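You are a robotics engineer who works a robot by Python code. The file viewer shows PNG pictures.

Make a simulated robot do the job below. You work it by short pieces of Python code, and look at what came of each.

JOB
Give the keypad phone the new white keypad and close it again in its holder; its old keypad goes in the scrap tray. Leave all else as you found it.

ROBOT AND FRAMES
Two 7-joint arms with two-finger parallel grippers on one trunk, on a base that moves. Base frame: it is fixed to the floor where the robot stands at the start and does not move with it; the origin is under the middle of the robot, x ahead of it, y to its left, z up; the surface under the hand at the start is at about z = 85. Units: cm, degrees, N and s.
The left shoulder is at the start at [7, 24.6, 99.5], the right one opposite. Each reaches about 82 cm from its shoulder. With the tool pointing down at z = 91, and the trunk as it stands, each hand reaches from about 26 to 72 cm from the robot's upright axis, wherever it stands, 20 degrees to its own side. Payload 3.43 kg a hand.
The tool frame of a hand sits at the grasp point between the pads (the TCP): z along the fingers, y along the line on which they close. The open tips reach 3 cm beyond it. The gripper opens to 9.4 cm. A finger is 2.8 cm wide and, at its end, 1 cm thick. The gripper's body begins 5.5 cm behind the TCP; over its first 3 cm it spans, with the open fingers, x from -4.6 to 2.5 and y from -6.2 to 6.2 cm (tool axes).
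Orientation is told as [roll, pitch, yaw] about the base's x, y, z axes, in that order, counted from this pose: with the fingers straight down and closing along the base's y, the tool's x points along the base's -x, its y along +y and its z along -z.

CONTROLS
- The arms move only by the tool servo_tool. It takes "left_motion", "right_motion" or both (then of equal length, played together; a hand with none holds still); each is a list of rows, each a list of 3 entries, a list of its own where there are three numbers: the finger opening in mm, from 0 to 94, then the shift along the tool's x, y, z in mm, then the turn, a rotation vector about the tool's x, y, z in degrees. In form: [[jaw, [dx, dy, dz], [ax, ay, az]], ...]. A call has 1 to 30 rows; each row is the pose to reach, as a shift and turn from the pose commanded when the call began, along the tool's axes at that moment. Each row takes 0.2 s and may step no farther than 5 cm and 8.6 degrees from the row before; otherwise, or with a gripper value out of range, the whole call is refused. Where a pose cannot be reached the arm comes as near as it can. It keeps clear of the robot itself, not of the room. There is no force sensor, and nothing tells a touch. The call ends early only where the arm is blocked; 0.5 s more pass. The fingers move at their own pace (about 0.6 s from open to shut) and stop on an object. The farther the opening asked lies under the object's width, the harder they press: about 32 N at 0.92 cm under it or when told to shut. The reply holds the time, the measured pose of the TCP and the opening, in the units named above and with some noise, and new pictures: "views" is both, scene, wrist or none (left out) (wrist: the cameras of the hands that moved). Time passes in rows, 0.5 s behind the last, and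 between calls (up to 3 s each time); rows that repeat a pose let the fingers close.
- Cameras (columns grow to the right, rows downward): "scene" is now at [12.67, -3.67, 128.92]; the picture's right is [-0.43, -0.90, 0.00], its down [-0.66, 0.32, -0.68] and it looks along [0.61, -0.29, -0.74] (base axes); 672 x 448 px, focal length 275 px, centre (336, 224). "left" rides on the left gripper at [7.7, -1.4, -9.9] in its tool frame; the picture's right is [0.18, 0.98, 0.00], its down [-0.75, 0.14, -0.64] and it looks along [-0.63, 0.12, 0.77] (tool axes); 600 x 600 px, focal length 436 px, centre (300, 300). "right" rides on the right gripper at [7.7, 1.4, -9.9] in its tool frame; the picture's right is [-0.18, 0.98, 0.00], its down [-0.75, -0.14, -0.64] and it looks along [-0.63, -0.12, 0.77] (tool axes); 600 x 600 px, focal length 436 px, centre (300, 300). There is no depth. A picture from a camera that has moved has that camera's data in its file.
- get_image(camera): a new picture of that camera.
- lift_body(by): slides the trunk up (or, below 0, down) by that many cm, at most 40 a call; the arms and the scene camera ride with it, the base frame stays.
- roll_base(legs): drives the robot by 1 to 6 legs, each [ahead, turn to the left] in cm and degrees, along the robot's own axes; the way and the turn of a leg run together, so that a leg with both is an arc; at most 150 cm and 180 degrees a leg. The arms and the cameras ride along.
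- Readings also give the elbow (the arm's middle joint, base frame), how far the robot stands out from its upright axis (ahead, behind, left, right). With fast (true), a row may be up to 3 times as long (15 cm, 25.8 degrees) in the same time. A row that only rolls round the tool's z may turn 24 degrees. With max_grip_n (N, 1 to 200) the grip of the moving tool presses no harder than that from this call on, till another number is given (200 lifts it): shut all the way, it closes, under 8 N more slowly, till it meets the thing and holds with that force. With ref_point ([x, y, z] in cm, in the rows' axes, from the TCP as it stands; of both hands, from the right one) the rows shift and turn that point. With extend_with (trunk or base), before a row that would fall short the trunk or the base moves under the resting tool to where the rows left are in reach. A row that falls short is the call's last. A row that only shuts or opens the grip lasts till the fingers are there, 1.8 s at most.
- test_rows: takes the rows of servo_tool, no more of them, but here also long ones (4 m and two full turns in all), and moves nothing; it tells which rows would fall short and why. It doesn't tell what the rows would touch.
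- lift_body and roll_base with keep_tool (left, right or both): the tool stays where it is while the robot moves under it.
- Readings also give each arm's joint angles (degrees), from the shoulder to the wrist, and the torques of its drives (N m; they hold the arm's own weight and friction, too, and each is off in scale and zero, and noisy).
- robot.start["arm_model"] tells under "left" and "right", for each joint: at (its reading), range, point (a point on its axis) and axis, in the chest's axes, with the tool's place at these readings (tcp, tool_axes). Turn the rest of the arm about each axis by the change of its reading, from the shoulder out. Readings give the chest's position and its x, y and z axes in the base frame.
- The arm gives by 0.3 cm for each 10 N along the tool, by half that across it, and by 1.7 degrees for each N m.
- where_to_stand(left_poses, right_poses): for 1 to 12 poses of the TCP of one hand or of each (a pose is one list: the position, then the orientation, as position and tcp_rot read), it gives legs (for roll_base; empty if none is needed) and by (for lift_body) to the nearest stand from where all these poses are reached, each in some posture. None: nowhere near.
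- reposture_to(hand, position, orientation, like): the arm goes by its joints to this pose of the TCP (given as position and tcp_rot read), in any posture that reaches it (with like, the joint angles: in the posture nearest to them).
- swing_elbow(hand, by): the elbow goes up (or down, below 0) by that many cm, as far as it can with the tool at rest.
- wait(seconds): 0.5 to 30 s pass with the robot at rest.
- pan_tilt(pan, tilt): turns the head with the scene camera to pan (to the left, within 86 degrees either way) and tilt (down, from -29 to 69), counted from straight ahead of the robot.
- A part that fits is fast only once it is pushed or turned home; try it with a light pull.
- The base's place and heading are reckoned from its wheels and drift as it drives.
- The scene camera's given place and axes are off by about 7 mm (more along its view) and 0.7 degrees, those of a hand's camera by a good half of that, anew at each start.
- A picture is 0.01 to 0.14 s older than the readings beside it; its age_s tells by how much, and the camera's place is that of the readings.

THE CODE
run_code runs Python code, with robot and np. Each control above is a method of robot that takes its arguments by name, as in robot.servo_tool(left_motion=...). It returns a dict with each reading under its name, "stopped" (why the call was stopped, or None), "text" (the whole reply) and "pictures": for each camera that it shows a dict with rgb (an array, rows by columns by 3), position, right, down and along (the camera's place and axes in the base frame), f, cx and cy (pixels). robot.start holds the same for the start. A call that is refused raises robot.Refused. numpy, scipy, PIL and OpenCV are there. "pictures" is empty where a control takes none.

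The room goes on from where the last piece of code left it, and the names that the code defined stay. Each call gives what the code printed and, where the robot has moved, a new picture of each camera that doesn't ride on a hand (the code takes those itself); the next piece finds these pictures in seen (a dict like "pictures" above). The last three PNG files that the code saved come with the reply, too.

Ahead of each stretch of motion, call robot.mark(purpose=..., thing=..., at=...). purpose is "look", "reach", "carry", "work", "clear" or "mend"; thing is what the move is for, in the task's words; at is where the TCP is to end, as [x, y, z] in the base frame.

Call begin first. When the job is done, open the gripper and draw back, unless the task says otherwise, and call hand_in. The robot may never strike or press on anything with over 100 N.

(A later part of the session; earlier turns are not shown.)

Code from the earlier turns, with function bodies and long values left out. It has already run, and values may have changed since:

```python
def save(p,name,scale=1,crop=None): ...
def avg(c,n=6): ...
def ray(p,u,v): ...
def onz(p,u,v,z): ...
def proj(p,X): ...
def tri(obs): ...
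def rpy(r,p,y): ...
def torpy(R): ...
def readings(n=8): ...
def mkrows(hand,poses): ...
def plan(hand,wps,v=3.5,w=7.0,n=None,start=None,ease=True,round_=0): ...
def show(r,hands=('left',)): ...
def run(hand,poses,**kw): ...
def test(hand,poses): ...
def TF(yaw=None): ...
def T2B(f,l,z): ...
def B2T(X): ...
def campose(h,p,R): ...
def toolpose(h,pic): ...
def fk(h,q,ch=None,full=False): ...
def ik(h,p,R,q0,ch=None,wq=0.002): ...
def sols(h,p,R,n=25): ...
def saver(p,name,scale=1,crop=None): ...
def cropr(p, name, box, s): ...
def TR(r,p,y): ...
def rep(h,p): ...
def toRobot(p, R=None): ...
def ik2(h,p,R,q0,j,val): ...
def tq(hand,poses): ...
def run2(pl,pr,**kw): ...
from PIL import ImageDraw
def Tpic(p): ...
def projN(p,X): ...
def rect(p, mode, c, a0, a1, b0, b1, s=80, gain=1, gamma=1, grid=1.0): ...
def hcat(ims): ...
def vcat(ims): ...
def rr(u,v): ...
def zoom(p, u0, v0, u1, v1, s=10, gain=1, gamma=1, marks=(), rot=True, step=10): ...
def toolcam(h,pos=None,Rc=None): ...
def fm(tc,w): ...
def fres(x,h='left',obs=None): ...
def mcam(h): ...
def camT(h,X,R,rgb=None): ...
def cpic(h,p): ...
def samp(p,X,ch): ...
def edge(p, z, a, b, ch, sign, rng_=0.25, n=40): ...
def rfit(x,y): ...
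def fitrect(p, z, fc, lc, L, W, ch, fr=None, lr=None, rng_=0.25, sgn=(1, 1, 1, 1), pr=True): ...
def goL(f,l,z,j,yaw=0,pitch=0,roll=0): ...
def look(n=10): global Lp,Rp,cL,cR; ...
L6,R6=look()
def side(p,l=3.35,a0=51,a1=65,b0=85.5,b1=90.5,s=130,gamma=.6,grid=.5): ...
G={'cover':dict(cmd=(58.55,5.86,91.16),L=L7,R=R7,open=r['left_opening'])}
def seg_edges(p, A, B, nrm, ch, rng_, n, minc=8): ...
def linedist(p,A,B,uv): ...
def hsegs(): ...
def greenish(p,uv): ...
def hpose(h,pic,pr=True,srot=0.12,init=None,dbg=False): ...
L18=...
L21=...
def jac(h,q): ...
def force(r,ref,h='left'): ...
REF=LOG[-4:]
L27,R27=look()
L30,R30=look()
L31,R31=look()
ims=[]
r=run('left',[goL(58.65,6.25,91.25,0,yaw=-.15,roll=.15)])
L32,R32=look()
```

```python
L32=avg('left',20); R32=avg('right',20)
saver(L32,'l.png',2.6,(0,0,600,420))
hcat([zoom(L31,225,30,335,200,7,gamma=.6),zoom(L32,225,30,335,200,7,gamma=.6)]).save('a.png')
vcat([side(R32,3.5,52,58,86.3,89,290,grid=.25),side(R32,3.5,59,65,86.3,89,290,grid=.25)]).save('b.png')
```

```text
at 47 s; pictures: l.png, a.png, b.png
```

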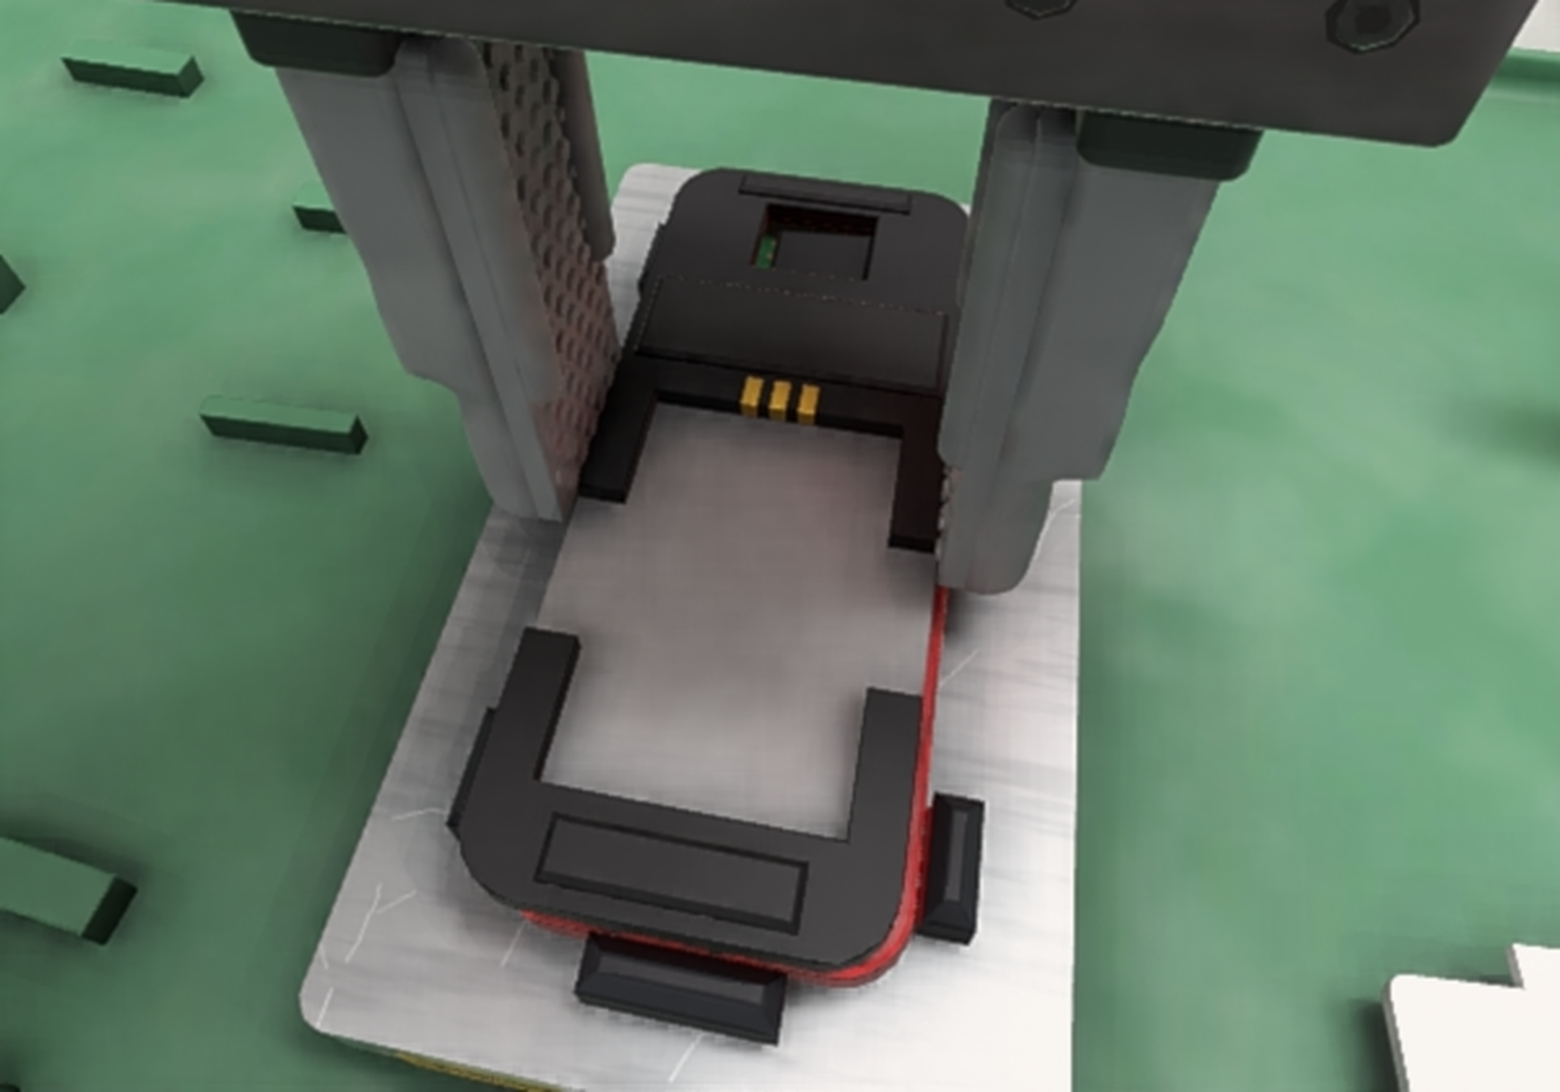

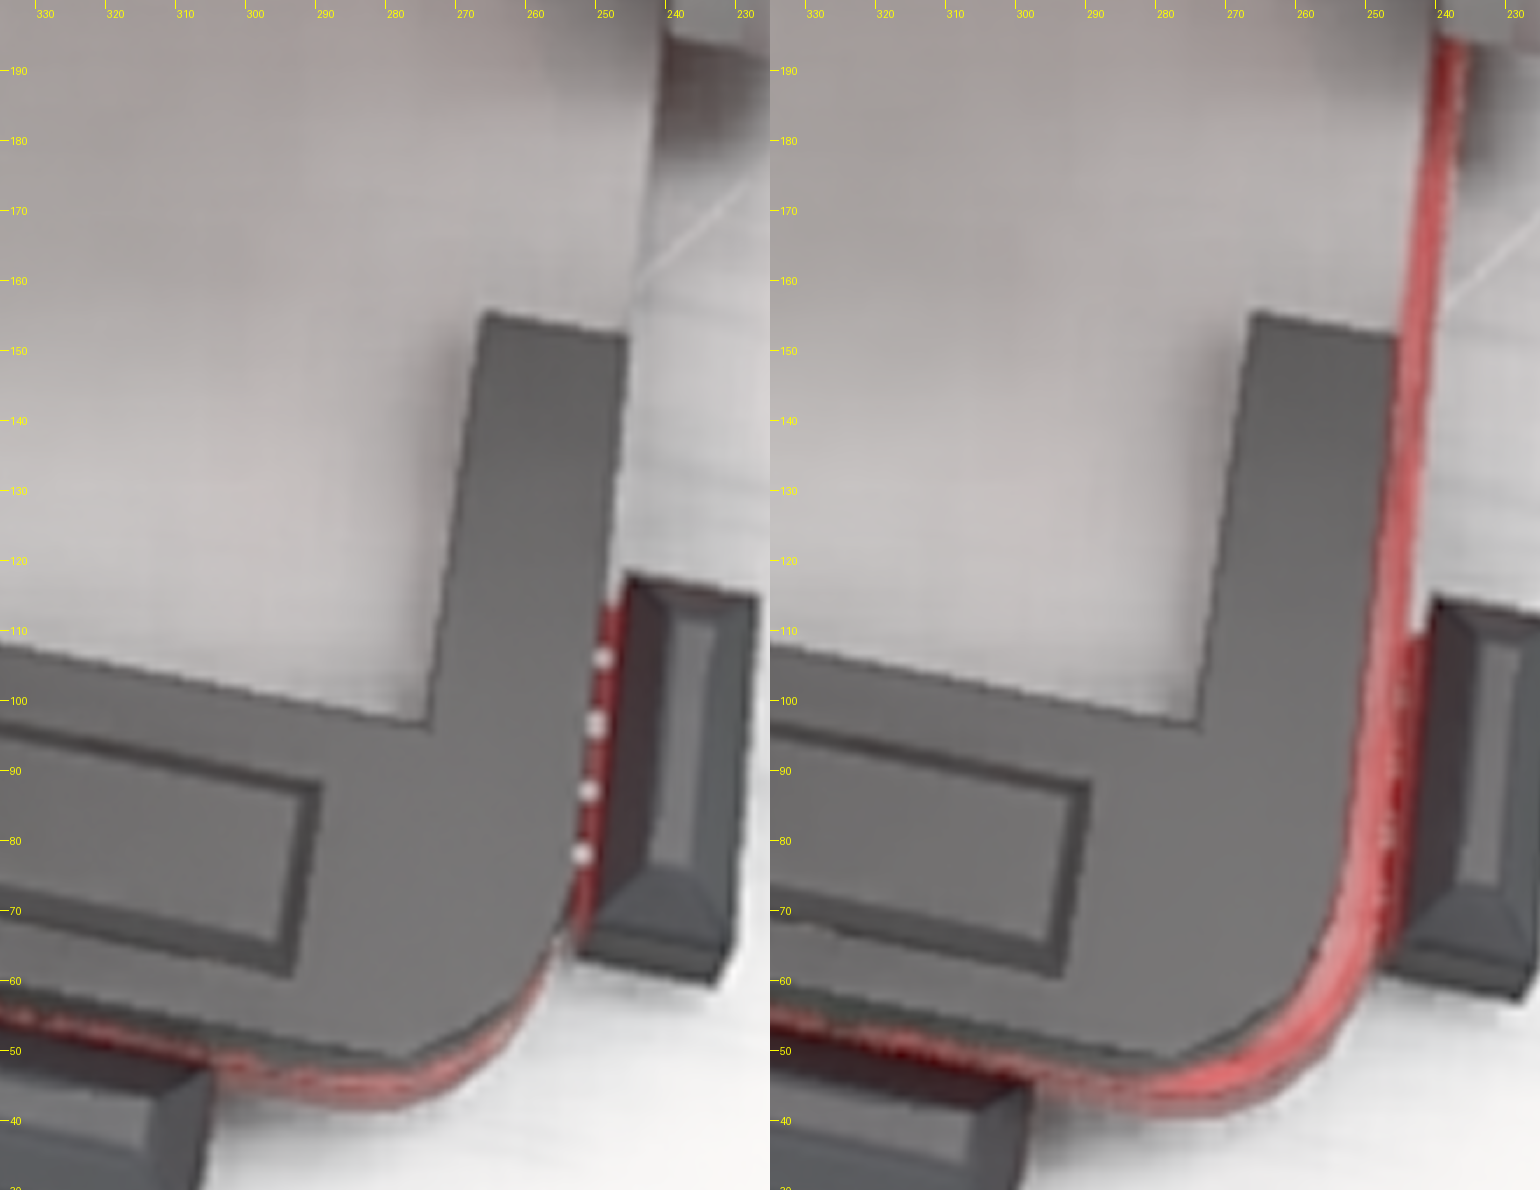

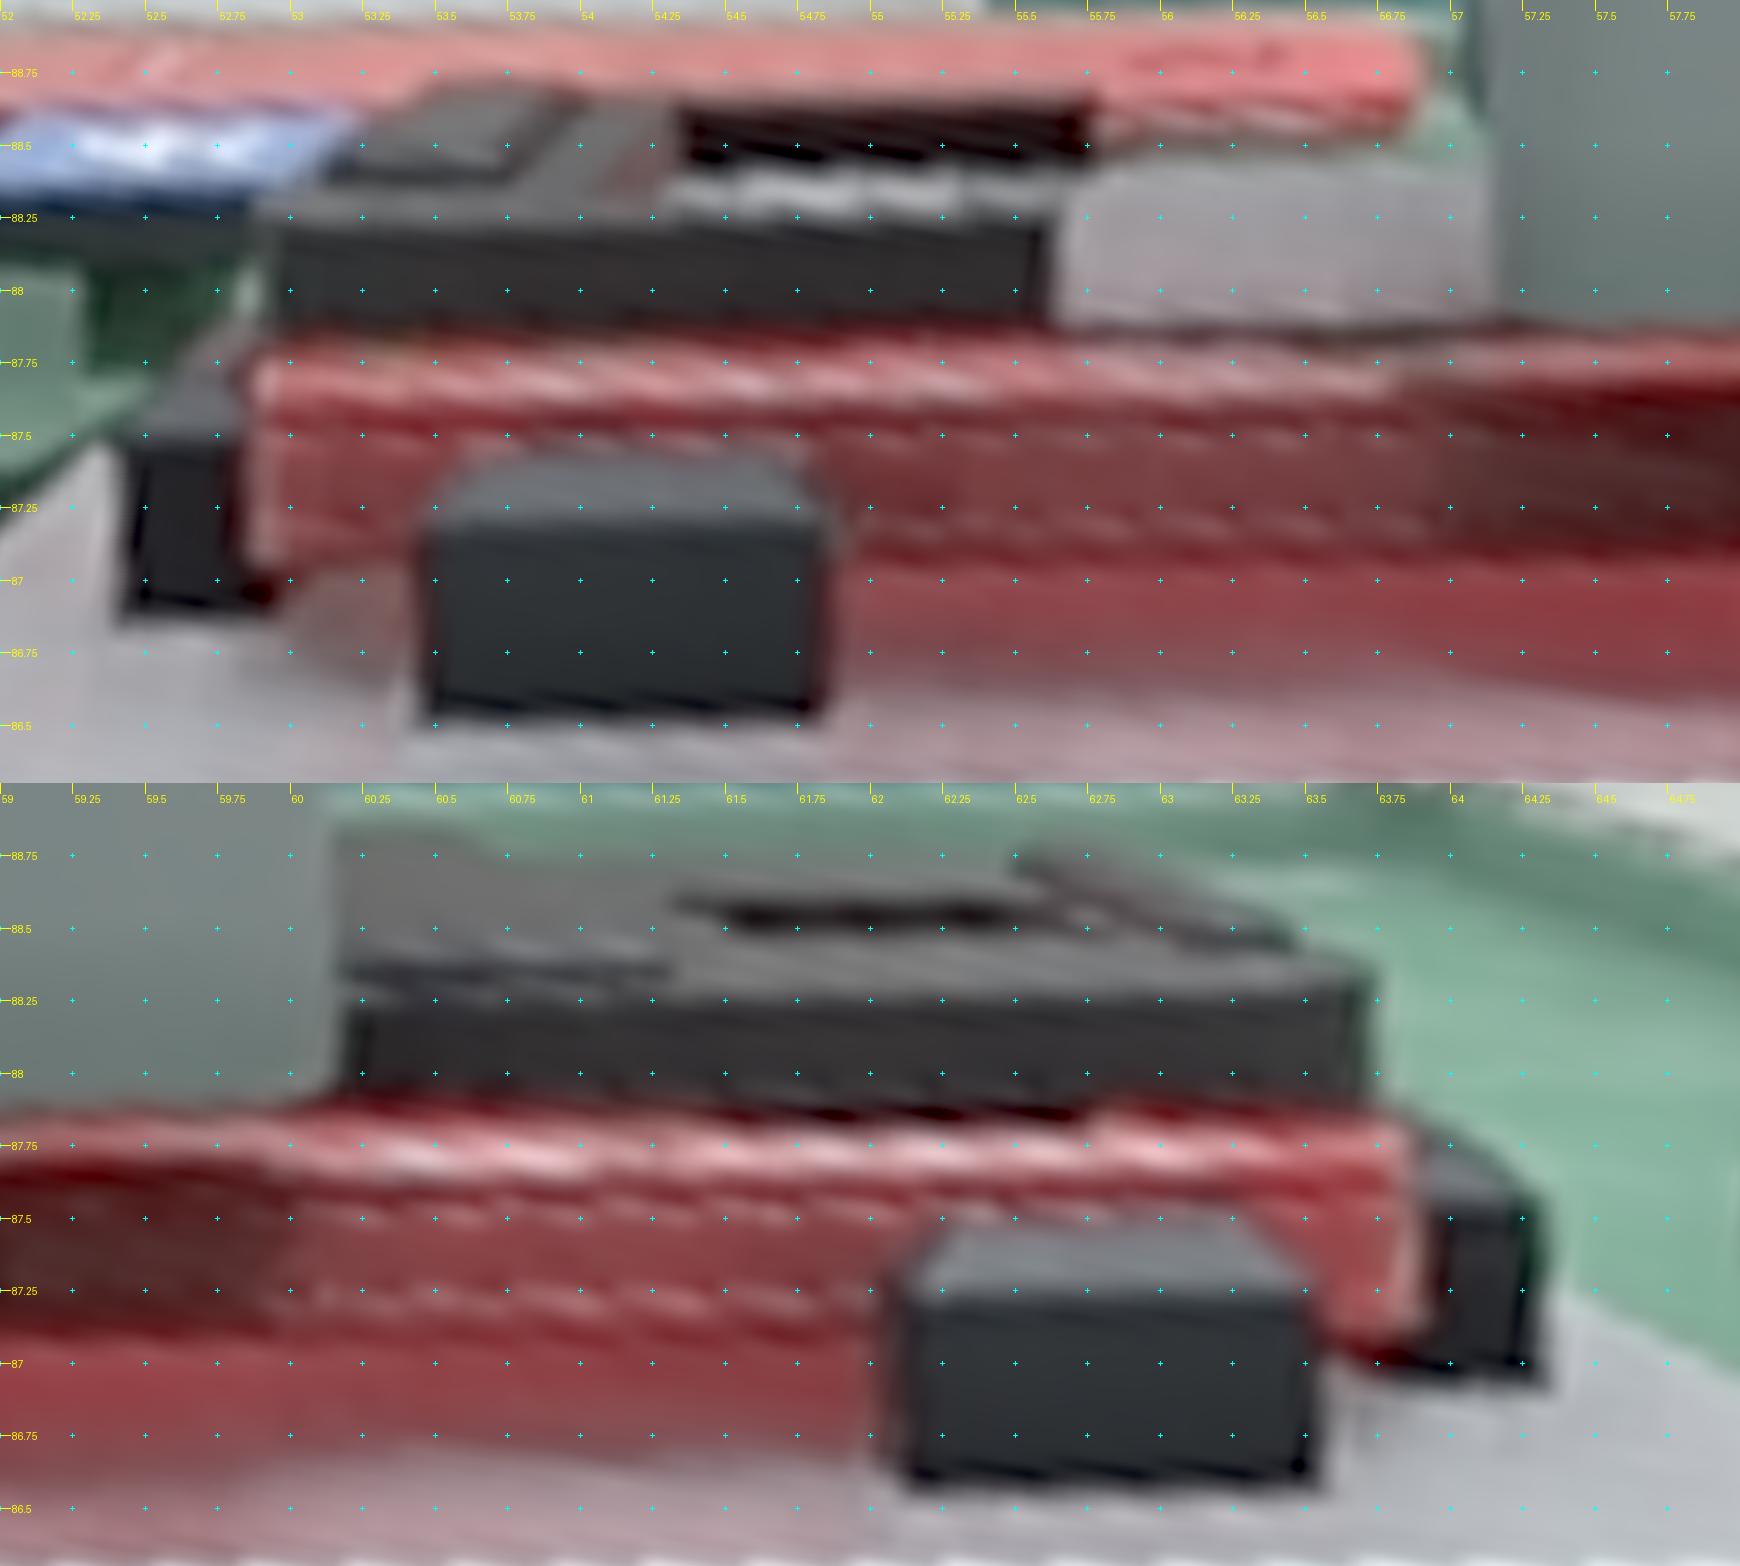

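```python
r=run('left',[goL(58.65,6.25,91.4,0,yaw=-.15,roll=.15),goL(58.65,6.25,91.55,0,yaw=-.15,roll=.15)])
force(r,REF)
L33,R33=look(); h33=hpose('left',L33)
vcat([side(R32),side(R33)]).save('b.png'); saver(L33,'l.png',2.6,(0,0,600,420))
```

```text
t 47.3 stopped None
left [57.14, -13.85, 91.24] [0.1, 0.0, -20.1] open 4.71 cmd [ 57.3   -13.986  91.55 ] [  0.15   0.   -19.95] 0
  q [119.8, 19.2, 67.2, 81.2, 88.6, 100.7, -156.5] tq [17.75, 1.78, 7.4, -2.9, 0.16, 0.19, 0.04] elb [45.69, 17.86, 112.57]
["left joints allow a turn about the tool's z of: [10.0, -330.0]"]
force by the arm (f,l,z) [-1.   1.2  0.5]
Lmeas [58.347  6.324 91.32 ] [-0.026 -0.073 -0.41 ] cmd [58.65  6.25 91.55] [ 0.15  0.   -0.15] Rmeas [57.865 -9.091 90.952] [  0.085 -49.945  89.613]
hpose [58.454  6.038 91.253] [-0.041  0.005  0.019] d [ 0.106 -0.286 -0.067 -0.015  0.078  0.179] n [26, 29, 8, 3] rms [0.11 0.09 0.15 0.16]
at 47 s; pictures: scene, b.png, l.png
```

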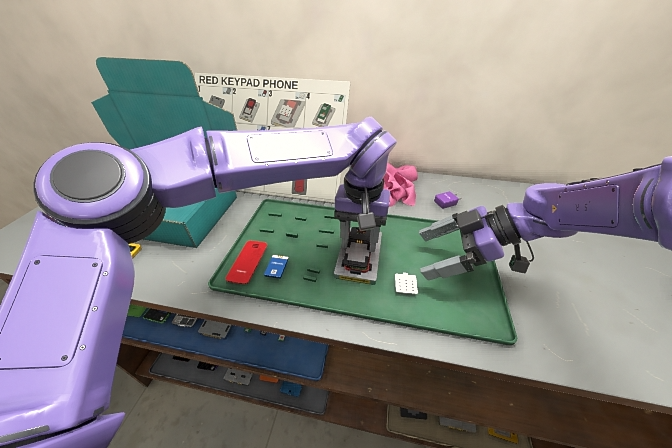

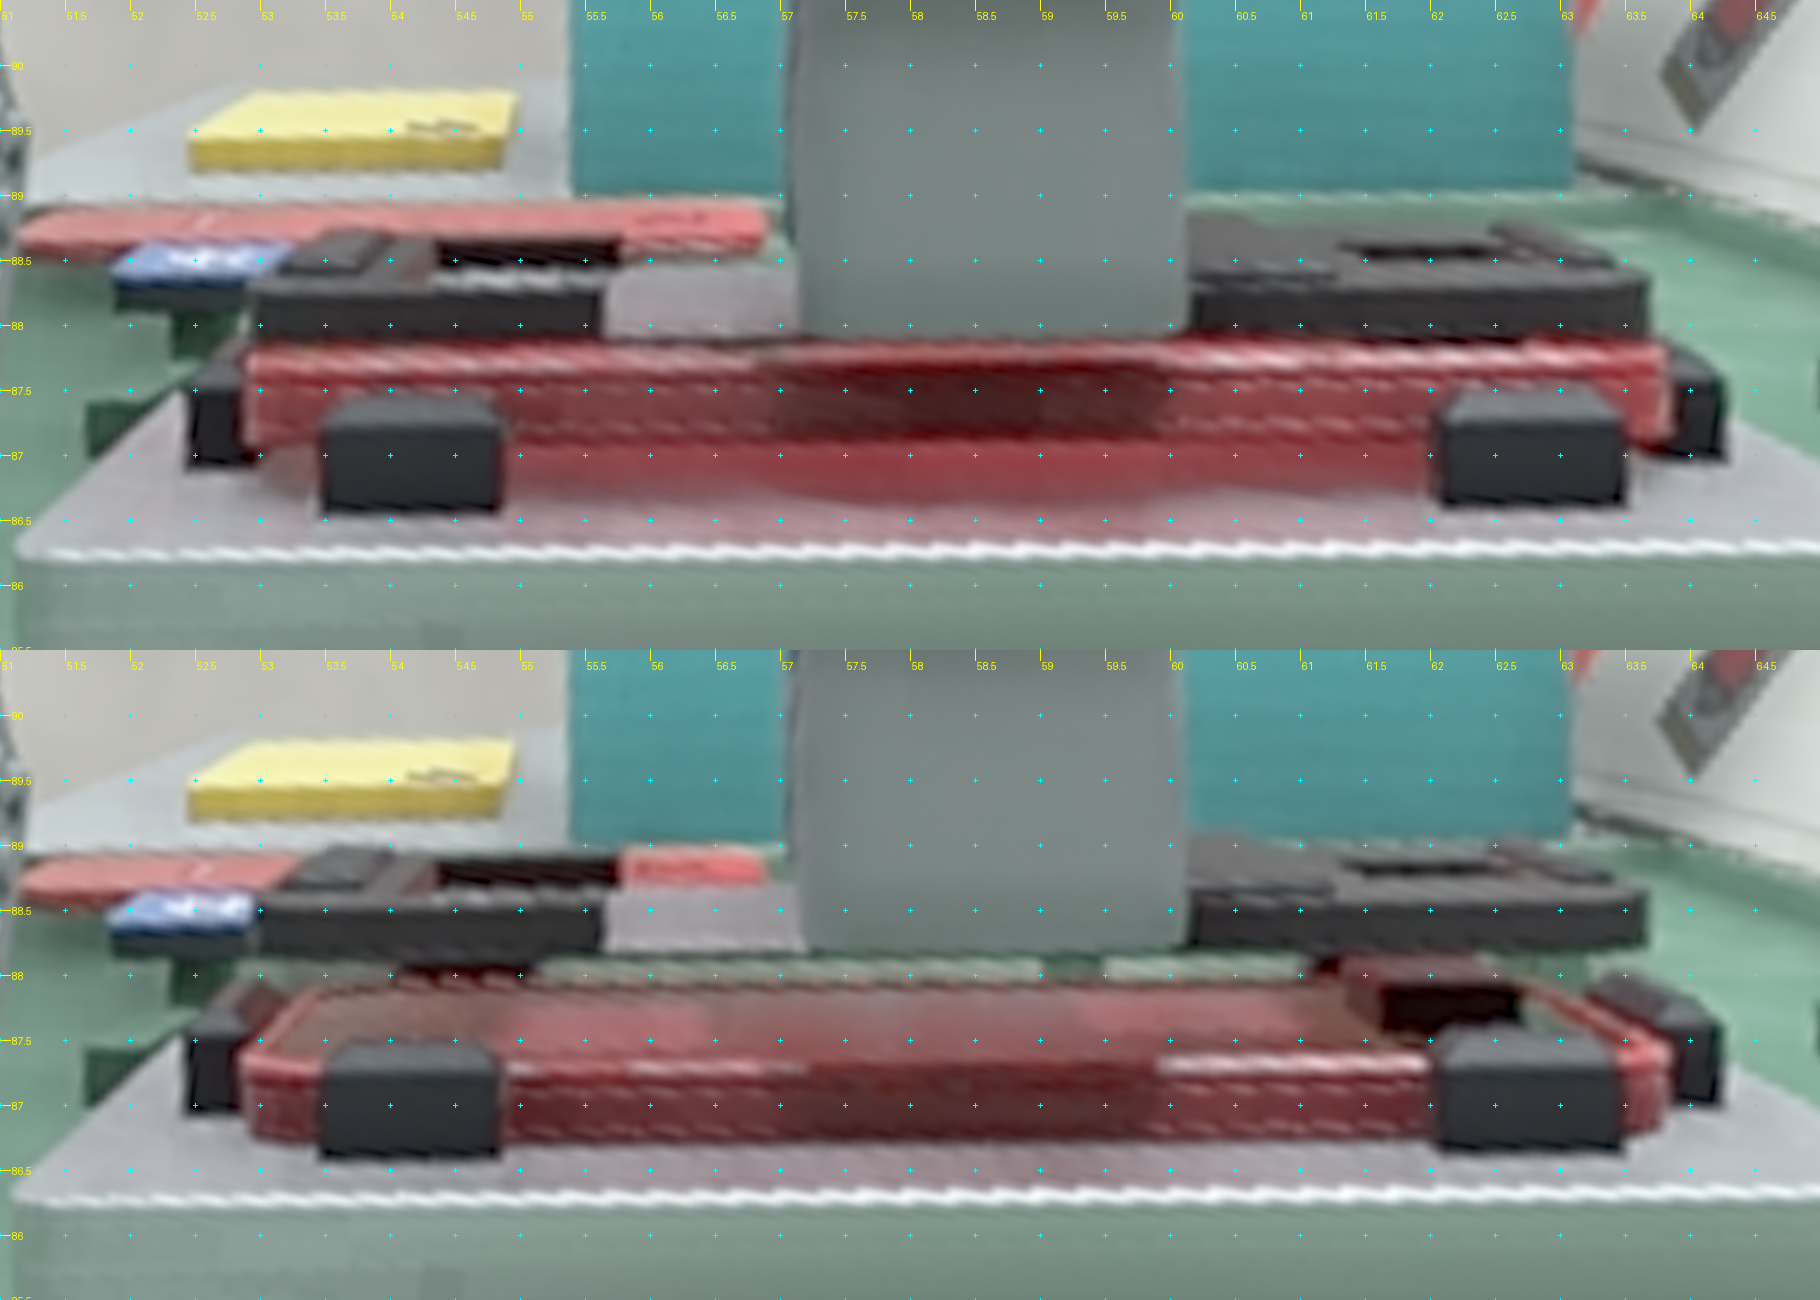

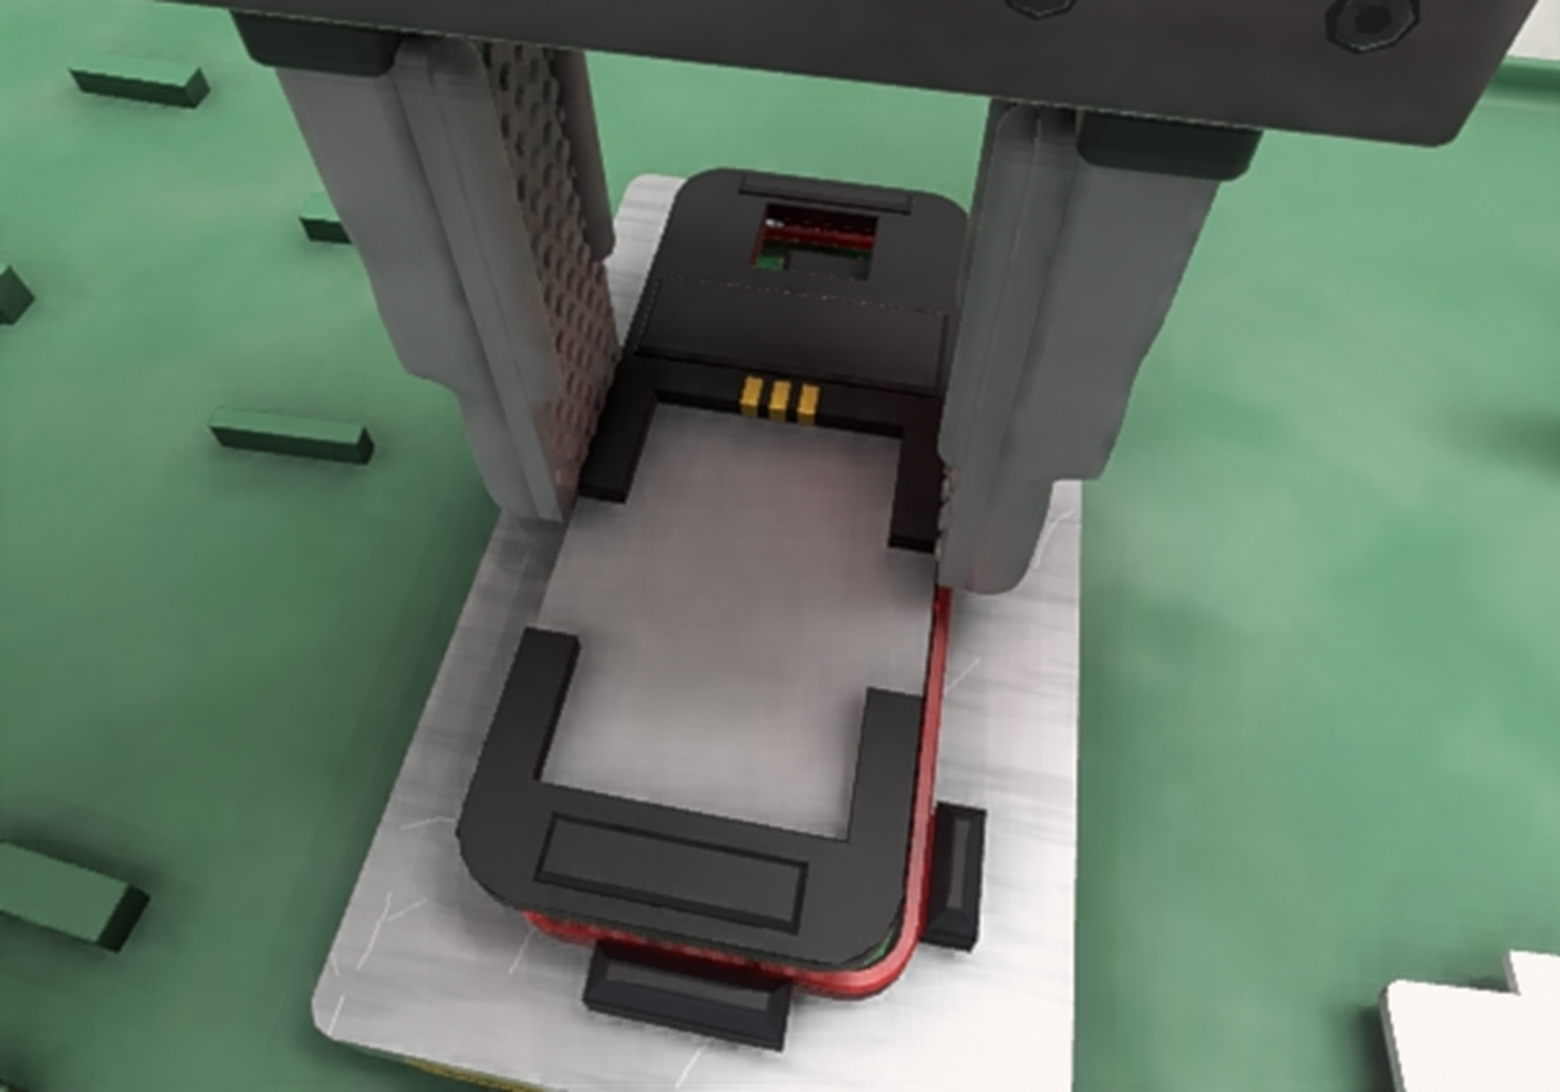

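```python
robot.mark(purpose='carry',thing='middle frame to its rest on the mat',at=T2B(64.72,14.55,89.4).round(1).tolist())
for y in (2.5,4,6):
    ps=plan('left',[goL(58.9,6.5,92.9,0,yaw=0),goL(64,13.6,92.6,0,yaw=y),goL(64.72,14.55,90.1,0,yaw=y)],v=2.5,round_=0.5)
    t=tq('left',ps+[goL(64.72,14.55,89.3,0,yaw=y)]); print(y,len(ps),t)
    if t.startswith('every'): break
print([B2T(p[0]).round(1).tolist() for p in ps]); YF=y
if t.startswith('every'):
    r=run('left',ps); REF_F=[r]; L34,R34=look()
    saver(L34,'l.png',2.0,(0,0,600,420)); vcat([side(R34,12.1,57,73,84.5,89,110),side(R33,13,57,73,84.5,89,110),side(R34)]).save('b.png')
    rect(cL,'top',85.8,8,26,57,73,60).save('a.png')
```

```text
2.5 7 every row is in reach
[[58.9, 6.5, 92.4], [59.8, 7.7, 92.8], [61.2, 9.7, 92.8], [62.5, 11.6, 92.7], [63.8, 13.3, 92.4], [64.5, 14.2, 90.9], [64.7, 14.6, 90.1]]
t 49.3 stopped None
left [65.67, -8.11, 89.89] [-0.1, -0.2, -17.7] open 4.71 cmd [65.822 -8.233 90.1  ] [  0.    0.  -17.3] 0.0
  q [117.0, 23.4, 62.4, 71.0, 87.3, 100.9, -168.7] tq [18.44, 0.28, 7.14, -3.23, 0.13, 0.12, 0.03] elb [46.51, 19.86, 111.08]
["left joints allow a turn about the tool's z of: [0.0, -340.0]"]
Lmeas [64.515 14.731 90.016] [-0.179 -0.365  2.045] cmd [64.72 14.55 90.1 ] [0.  0.  2.5] Rmeas [57.87  -9.101 90.952] [  0.077 -49.945  89.611]
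at 49 s; pictures: scene, l.png, b.png, a.png
```

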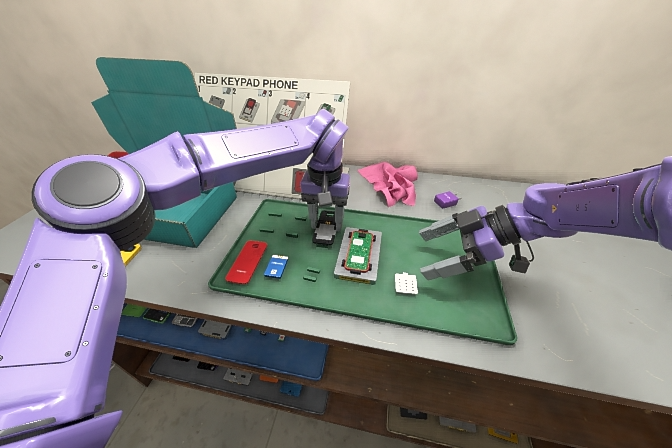

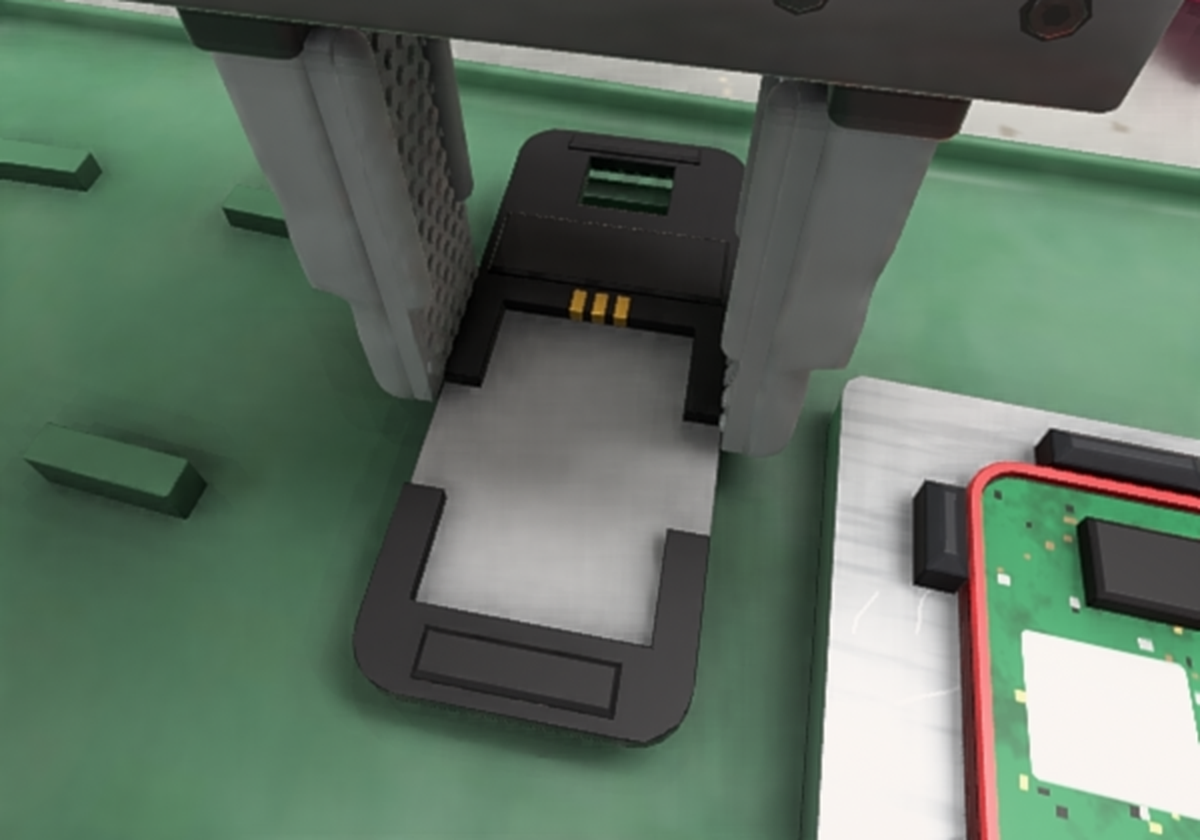

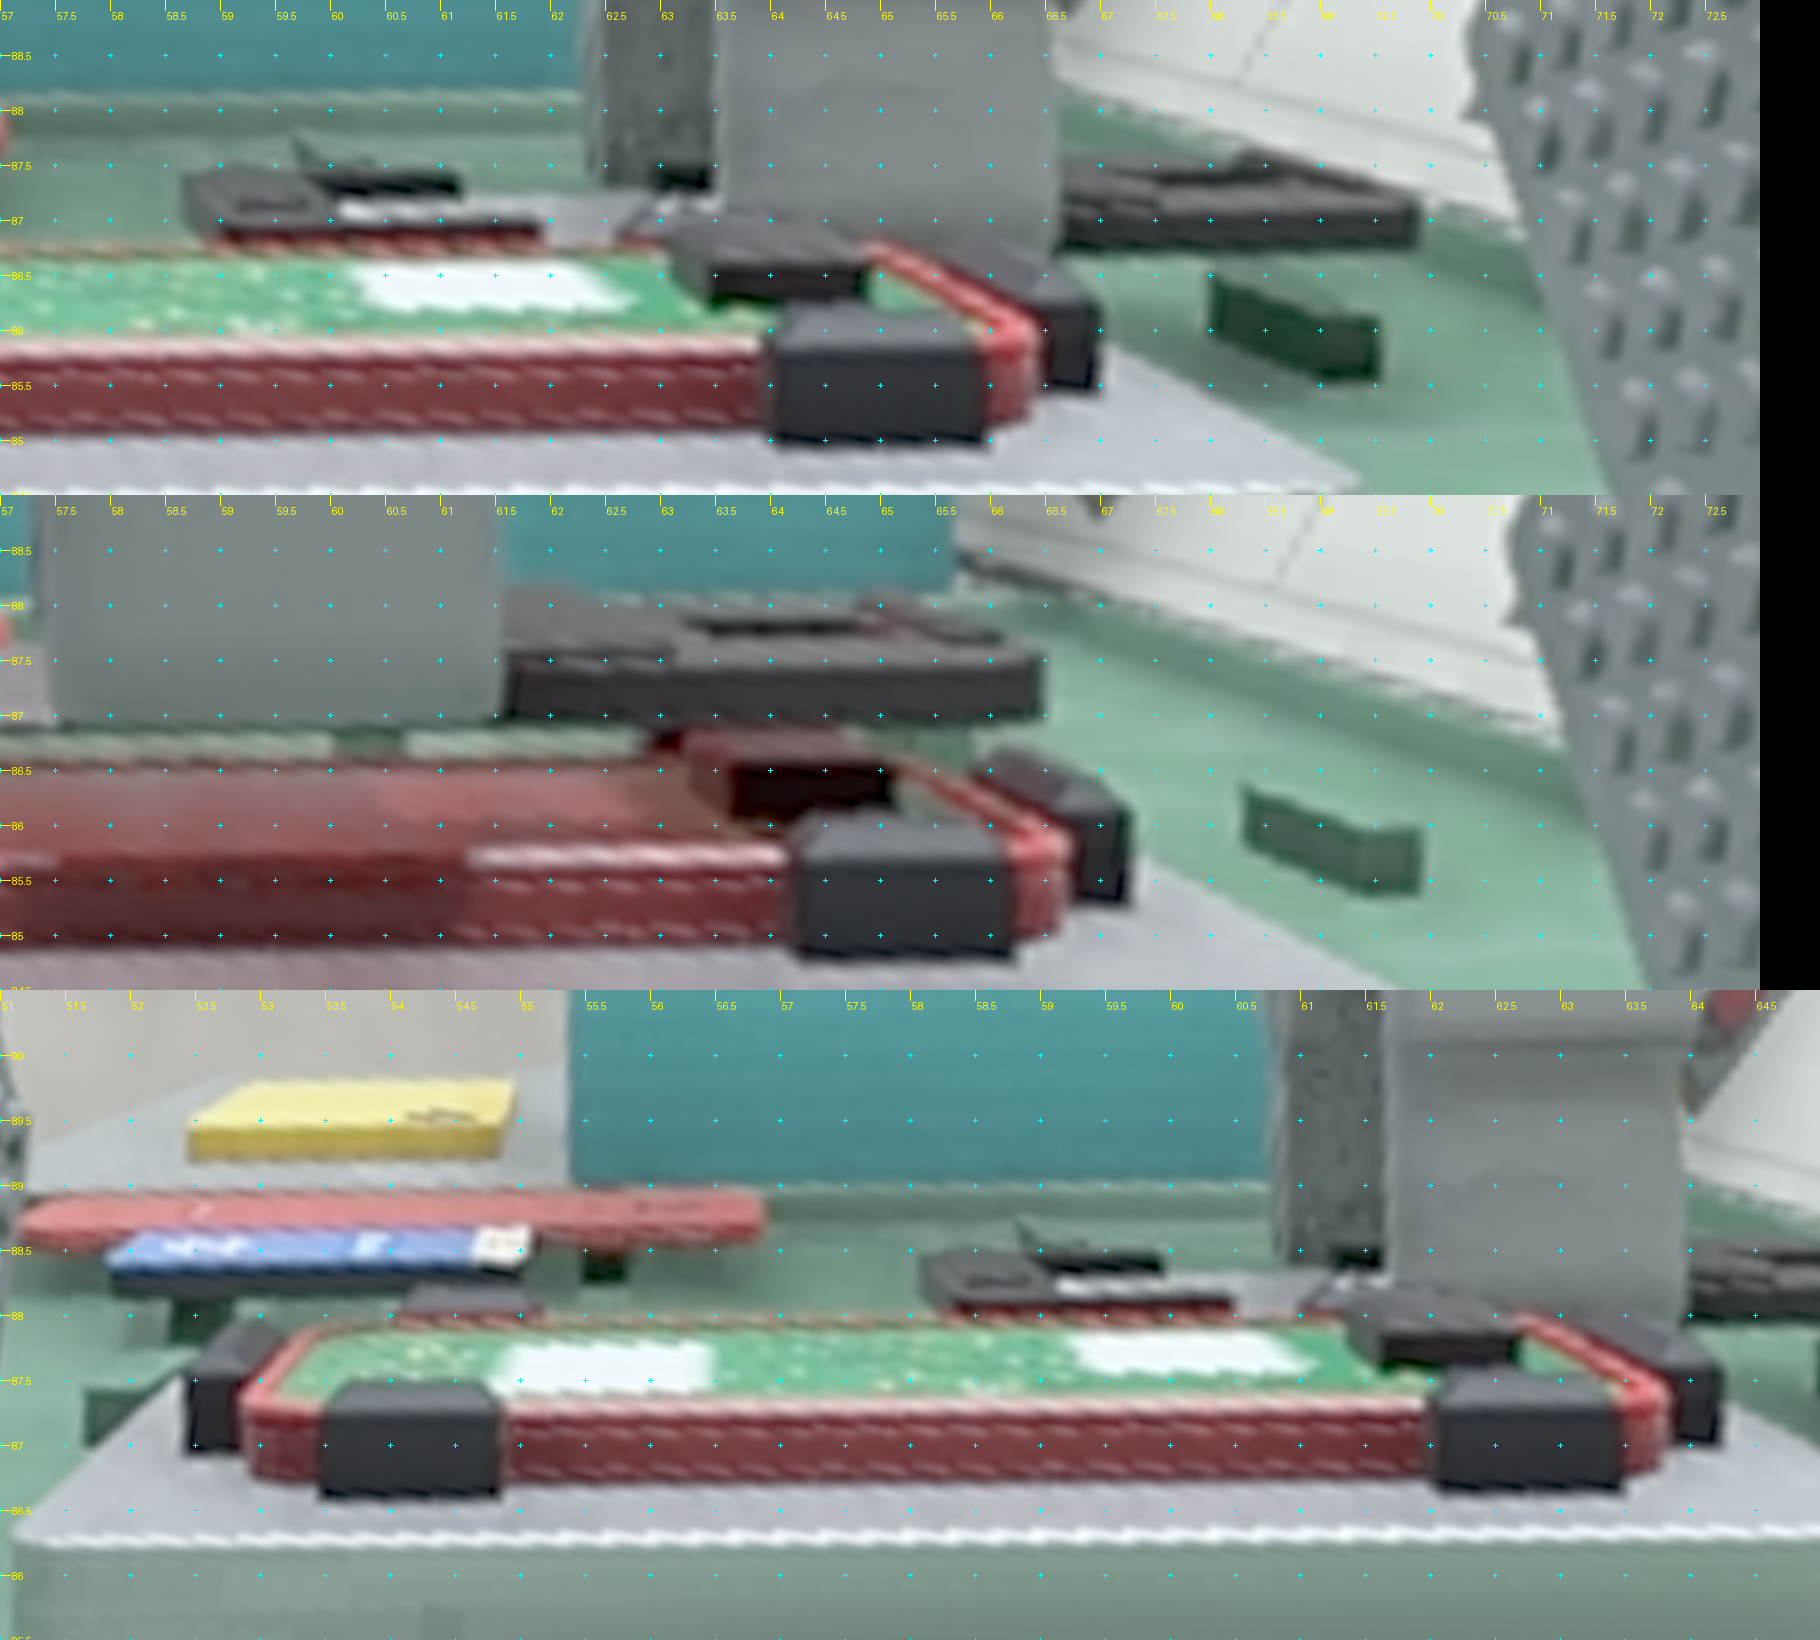

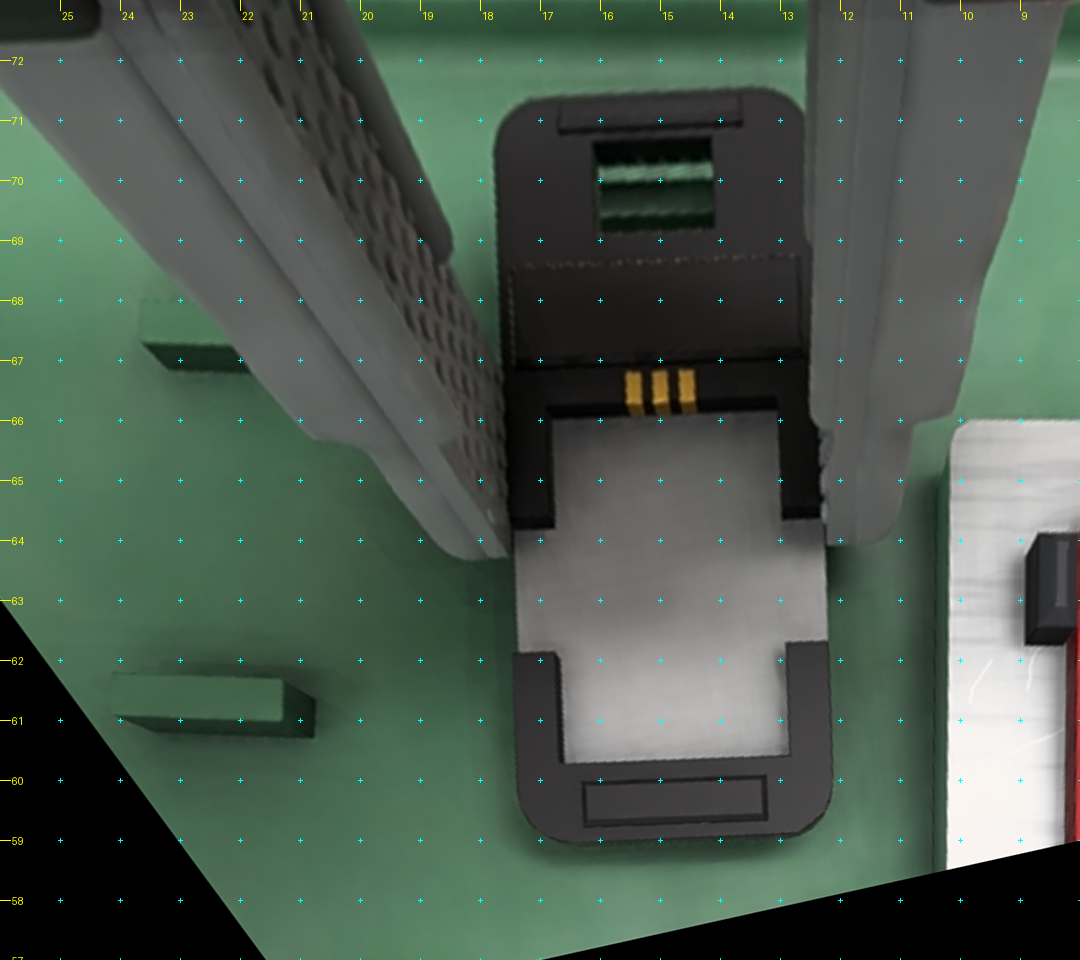

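```python
r=run('left',[goL(64.72,14.5,89.65,0,yaw=YF),goL(64.72,14.5,89.4,0,yaw=YF)]); force(r,REF_F)
L35,R35=look(); G['frame']['rest']=(64.72,14.5,89.4,YF); G['frame']['Lrest']=L35
vcat([side(R35,12.5,57,73,84.5,89,110)]).save('b.png')
```

```text
t 50.1 stopped None
left [65.69, -8.4, 89.4] [-0.1, -0.3, -17.8] open 4.71 cmd [65.806 -8.28  89.4  ] [  0.    0.  -17.3] 0
  q [116.4, 23.3, 62.5, 71.2, 87.2, 100.3, -168.1] tq [18.1, 0.48, 7.08, -2.52, 0.17, 0.03, 0.14] elb [46.62, 19.54, 110.65]
["left joints allow a turn about the tool's z of: [0.0, -340.0]"]
force by the arm (f,l,z) [-3.6  1.   0.2]
Lmeas [64.585 14.475 89.354] [-0.06  -0.264  2.047] cmd [64.72 14.5  89.4 ] [0.  0.  2.5] Rmeas [57.862 -9.104 90.962] [  0.077 -49.945  89.609]
at 50 s; pictures: scene, b.png
```

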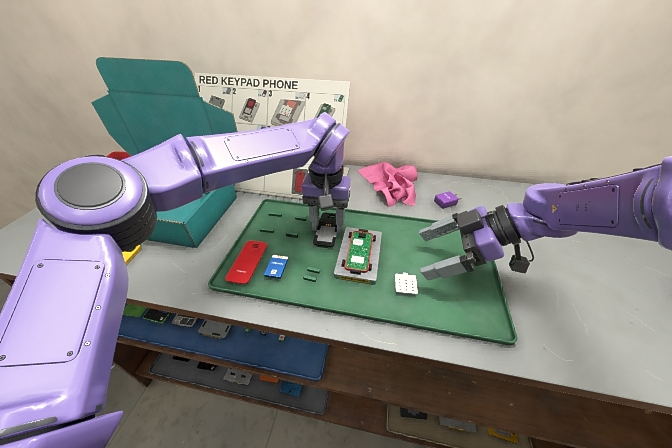

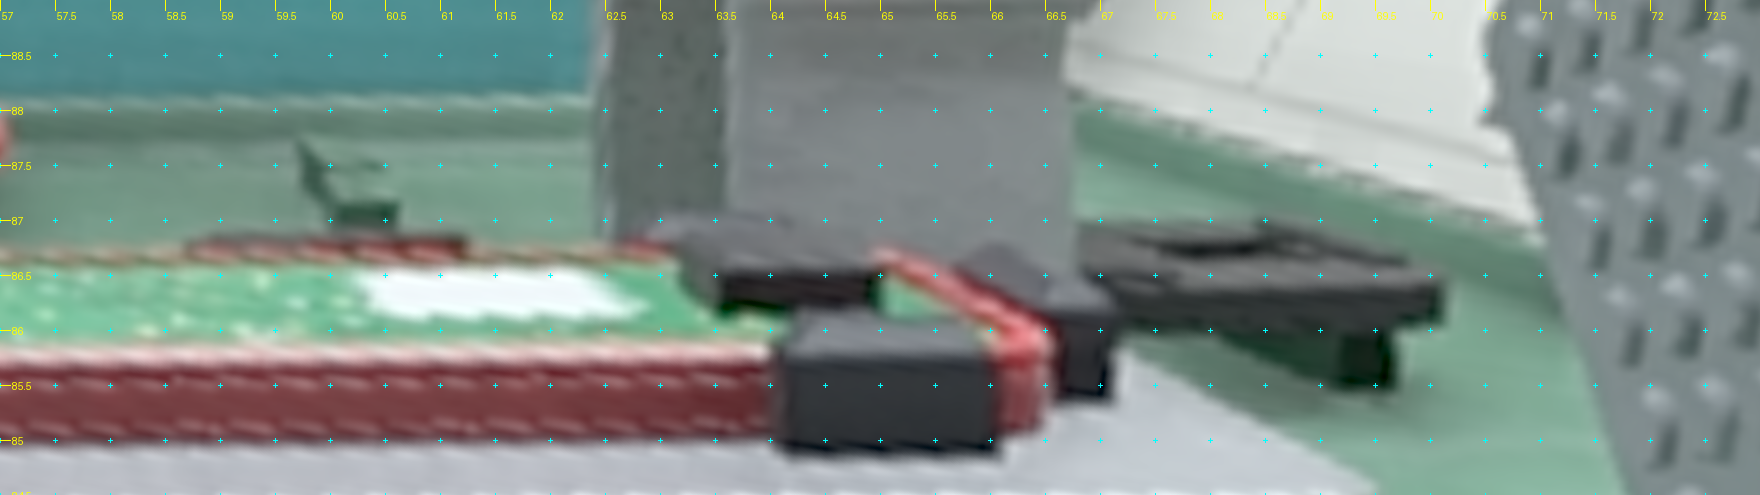

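```python
robot.mark(purpose='clear',thing='middle frame',at=T2B(64.72,14.5,91.5).round(1).tolist())
r=run('left',[goL(64.72,14.5,89.32,0,yaw=YF),goL(64.72,14.5,89.32,56,yaw=YF)])
L36,R36=look(6); G['frame']['Lopen']=L36; G['frame']['rest']=(64.72,14.5,89.32,YF)
robot.mark(purpose='reach',thing='circuit board, by its speaker block',at=T2B(62.4,5.97,90.9).round(1).tolist())
ps=plan('left',[goL(64.72,14.5,91.8,56,yaw=YF),goL(64.2,12.5,93.4,50,yaw=YF),goL(62.6,6.8,93.3,30),goL(62.4,5.97,92.2,26)],v=2.6,round_=0.45)
print([B2T(p[0]).round(1).tolist() for p in ps]); t=tq('left',ps); print(t)
if t.startswith('every'):
    r=run('left',ps); L37,R37=look(); h37=hpose('left',L37)
    saver(L37,'l.png',2.6,(0,0,600,420)); side(R37,5.1,58,66,86.3,90,220,grid=.25).save('b.png'); hcat([rect(h37,'top',87.25,1,10.5,55,67,80,gamma=.7),rect(h37,'top',87.6,3.5,8,60,65,190,gamma=.6,grid=.5)]).save('a.png')
```

```text
t 50.8 stopped None
left [65.63, -8.38, 89.2] [-0.1, -0.2, -17.8] open 5.62 cmd [65.806 -8.28  89.32 ] [  0.    0.  -17.3] 56
  q [116.2, 23.1, 62.4, 70.8, 87.3, 100.3, -168.3] tq [18.46, 0.04, 7.26, -2.87, 0.12, 0.05, 0.1] elb [46.88, 19.45, 110.49]
["left joints allow a turn about the tool's z of: [0.0, -340.0]"]
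Lmeas [64.787 14.524 89.185] [-0.066 -0.122  2.055] cmd [64.72 14.5  89.32] [0.  0.  2.5] Rmeas [57.875 -9.11  90.942] [  0.1   -49.946  89.587]
[[64.7, 14.5, 90.2], [64.6, 14.1, 91.9], [64.2, 12.4, 93.2], [63.6, 10.3, 93.4], [63.0, 8.2, 93.3], [62.5, 6.5, 92.9], [62.4, 6.0, 92.2]]
every row is in reach
t 53.1 stopped None
left [60.66, -15.55, 91.86] [-0.1, -0.2, -20.1] open 2.63 cmd [ 60.733 -15.52   92.2  ] [  0.    0.  -19.8] 26.0
  q [117.7, 13.4, 66.3, 68.4, 88.8, 103.3, -164.0] tq [18.12, 1.77, 7.05, -2.93, 0.2, 0.02, 0.11] elb [45.78, 14.7, 111.78]
["left joints allow a turn about the tool's z of: [0.0, -340.0]"]
Lmeas [62.153  5.891 92.022] [-0.216 -0.277 -0.287] cmd [62.4   5.97 92.2 ] [0. 0. 0.] Rmeas [57.875 -9.11  90.953] [  0.082 -49.951  89.604]
hpose [62.268  5.572 91.877] [-0.212 -0.213  0.105] d [ 0.115 -0.319 -0.145  0.004  0.064  0.142] n [36, 33, 0, 16] rms [ 0.1   0.09 -1.    0.06]
at 53 s; pictures: scene, l.png, b.png, a.png
```

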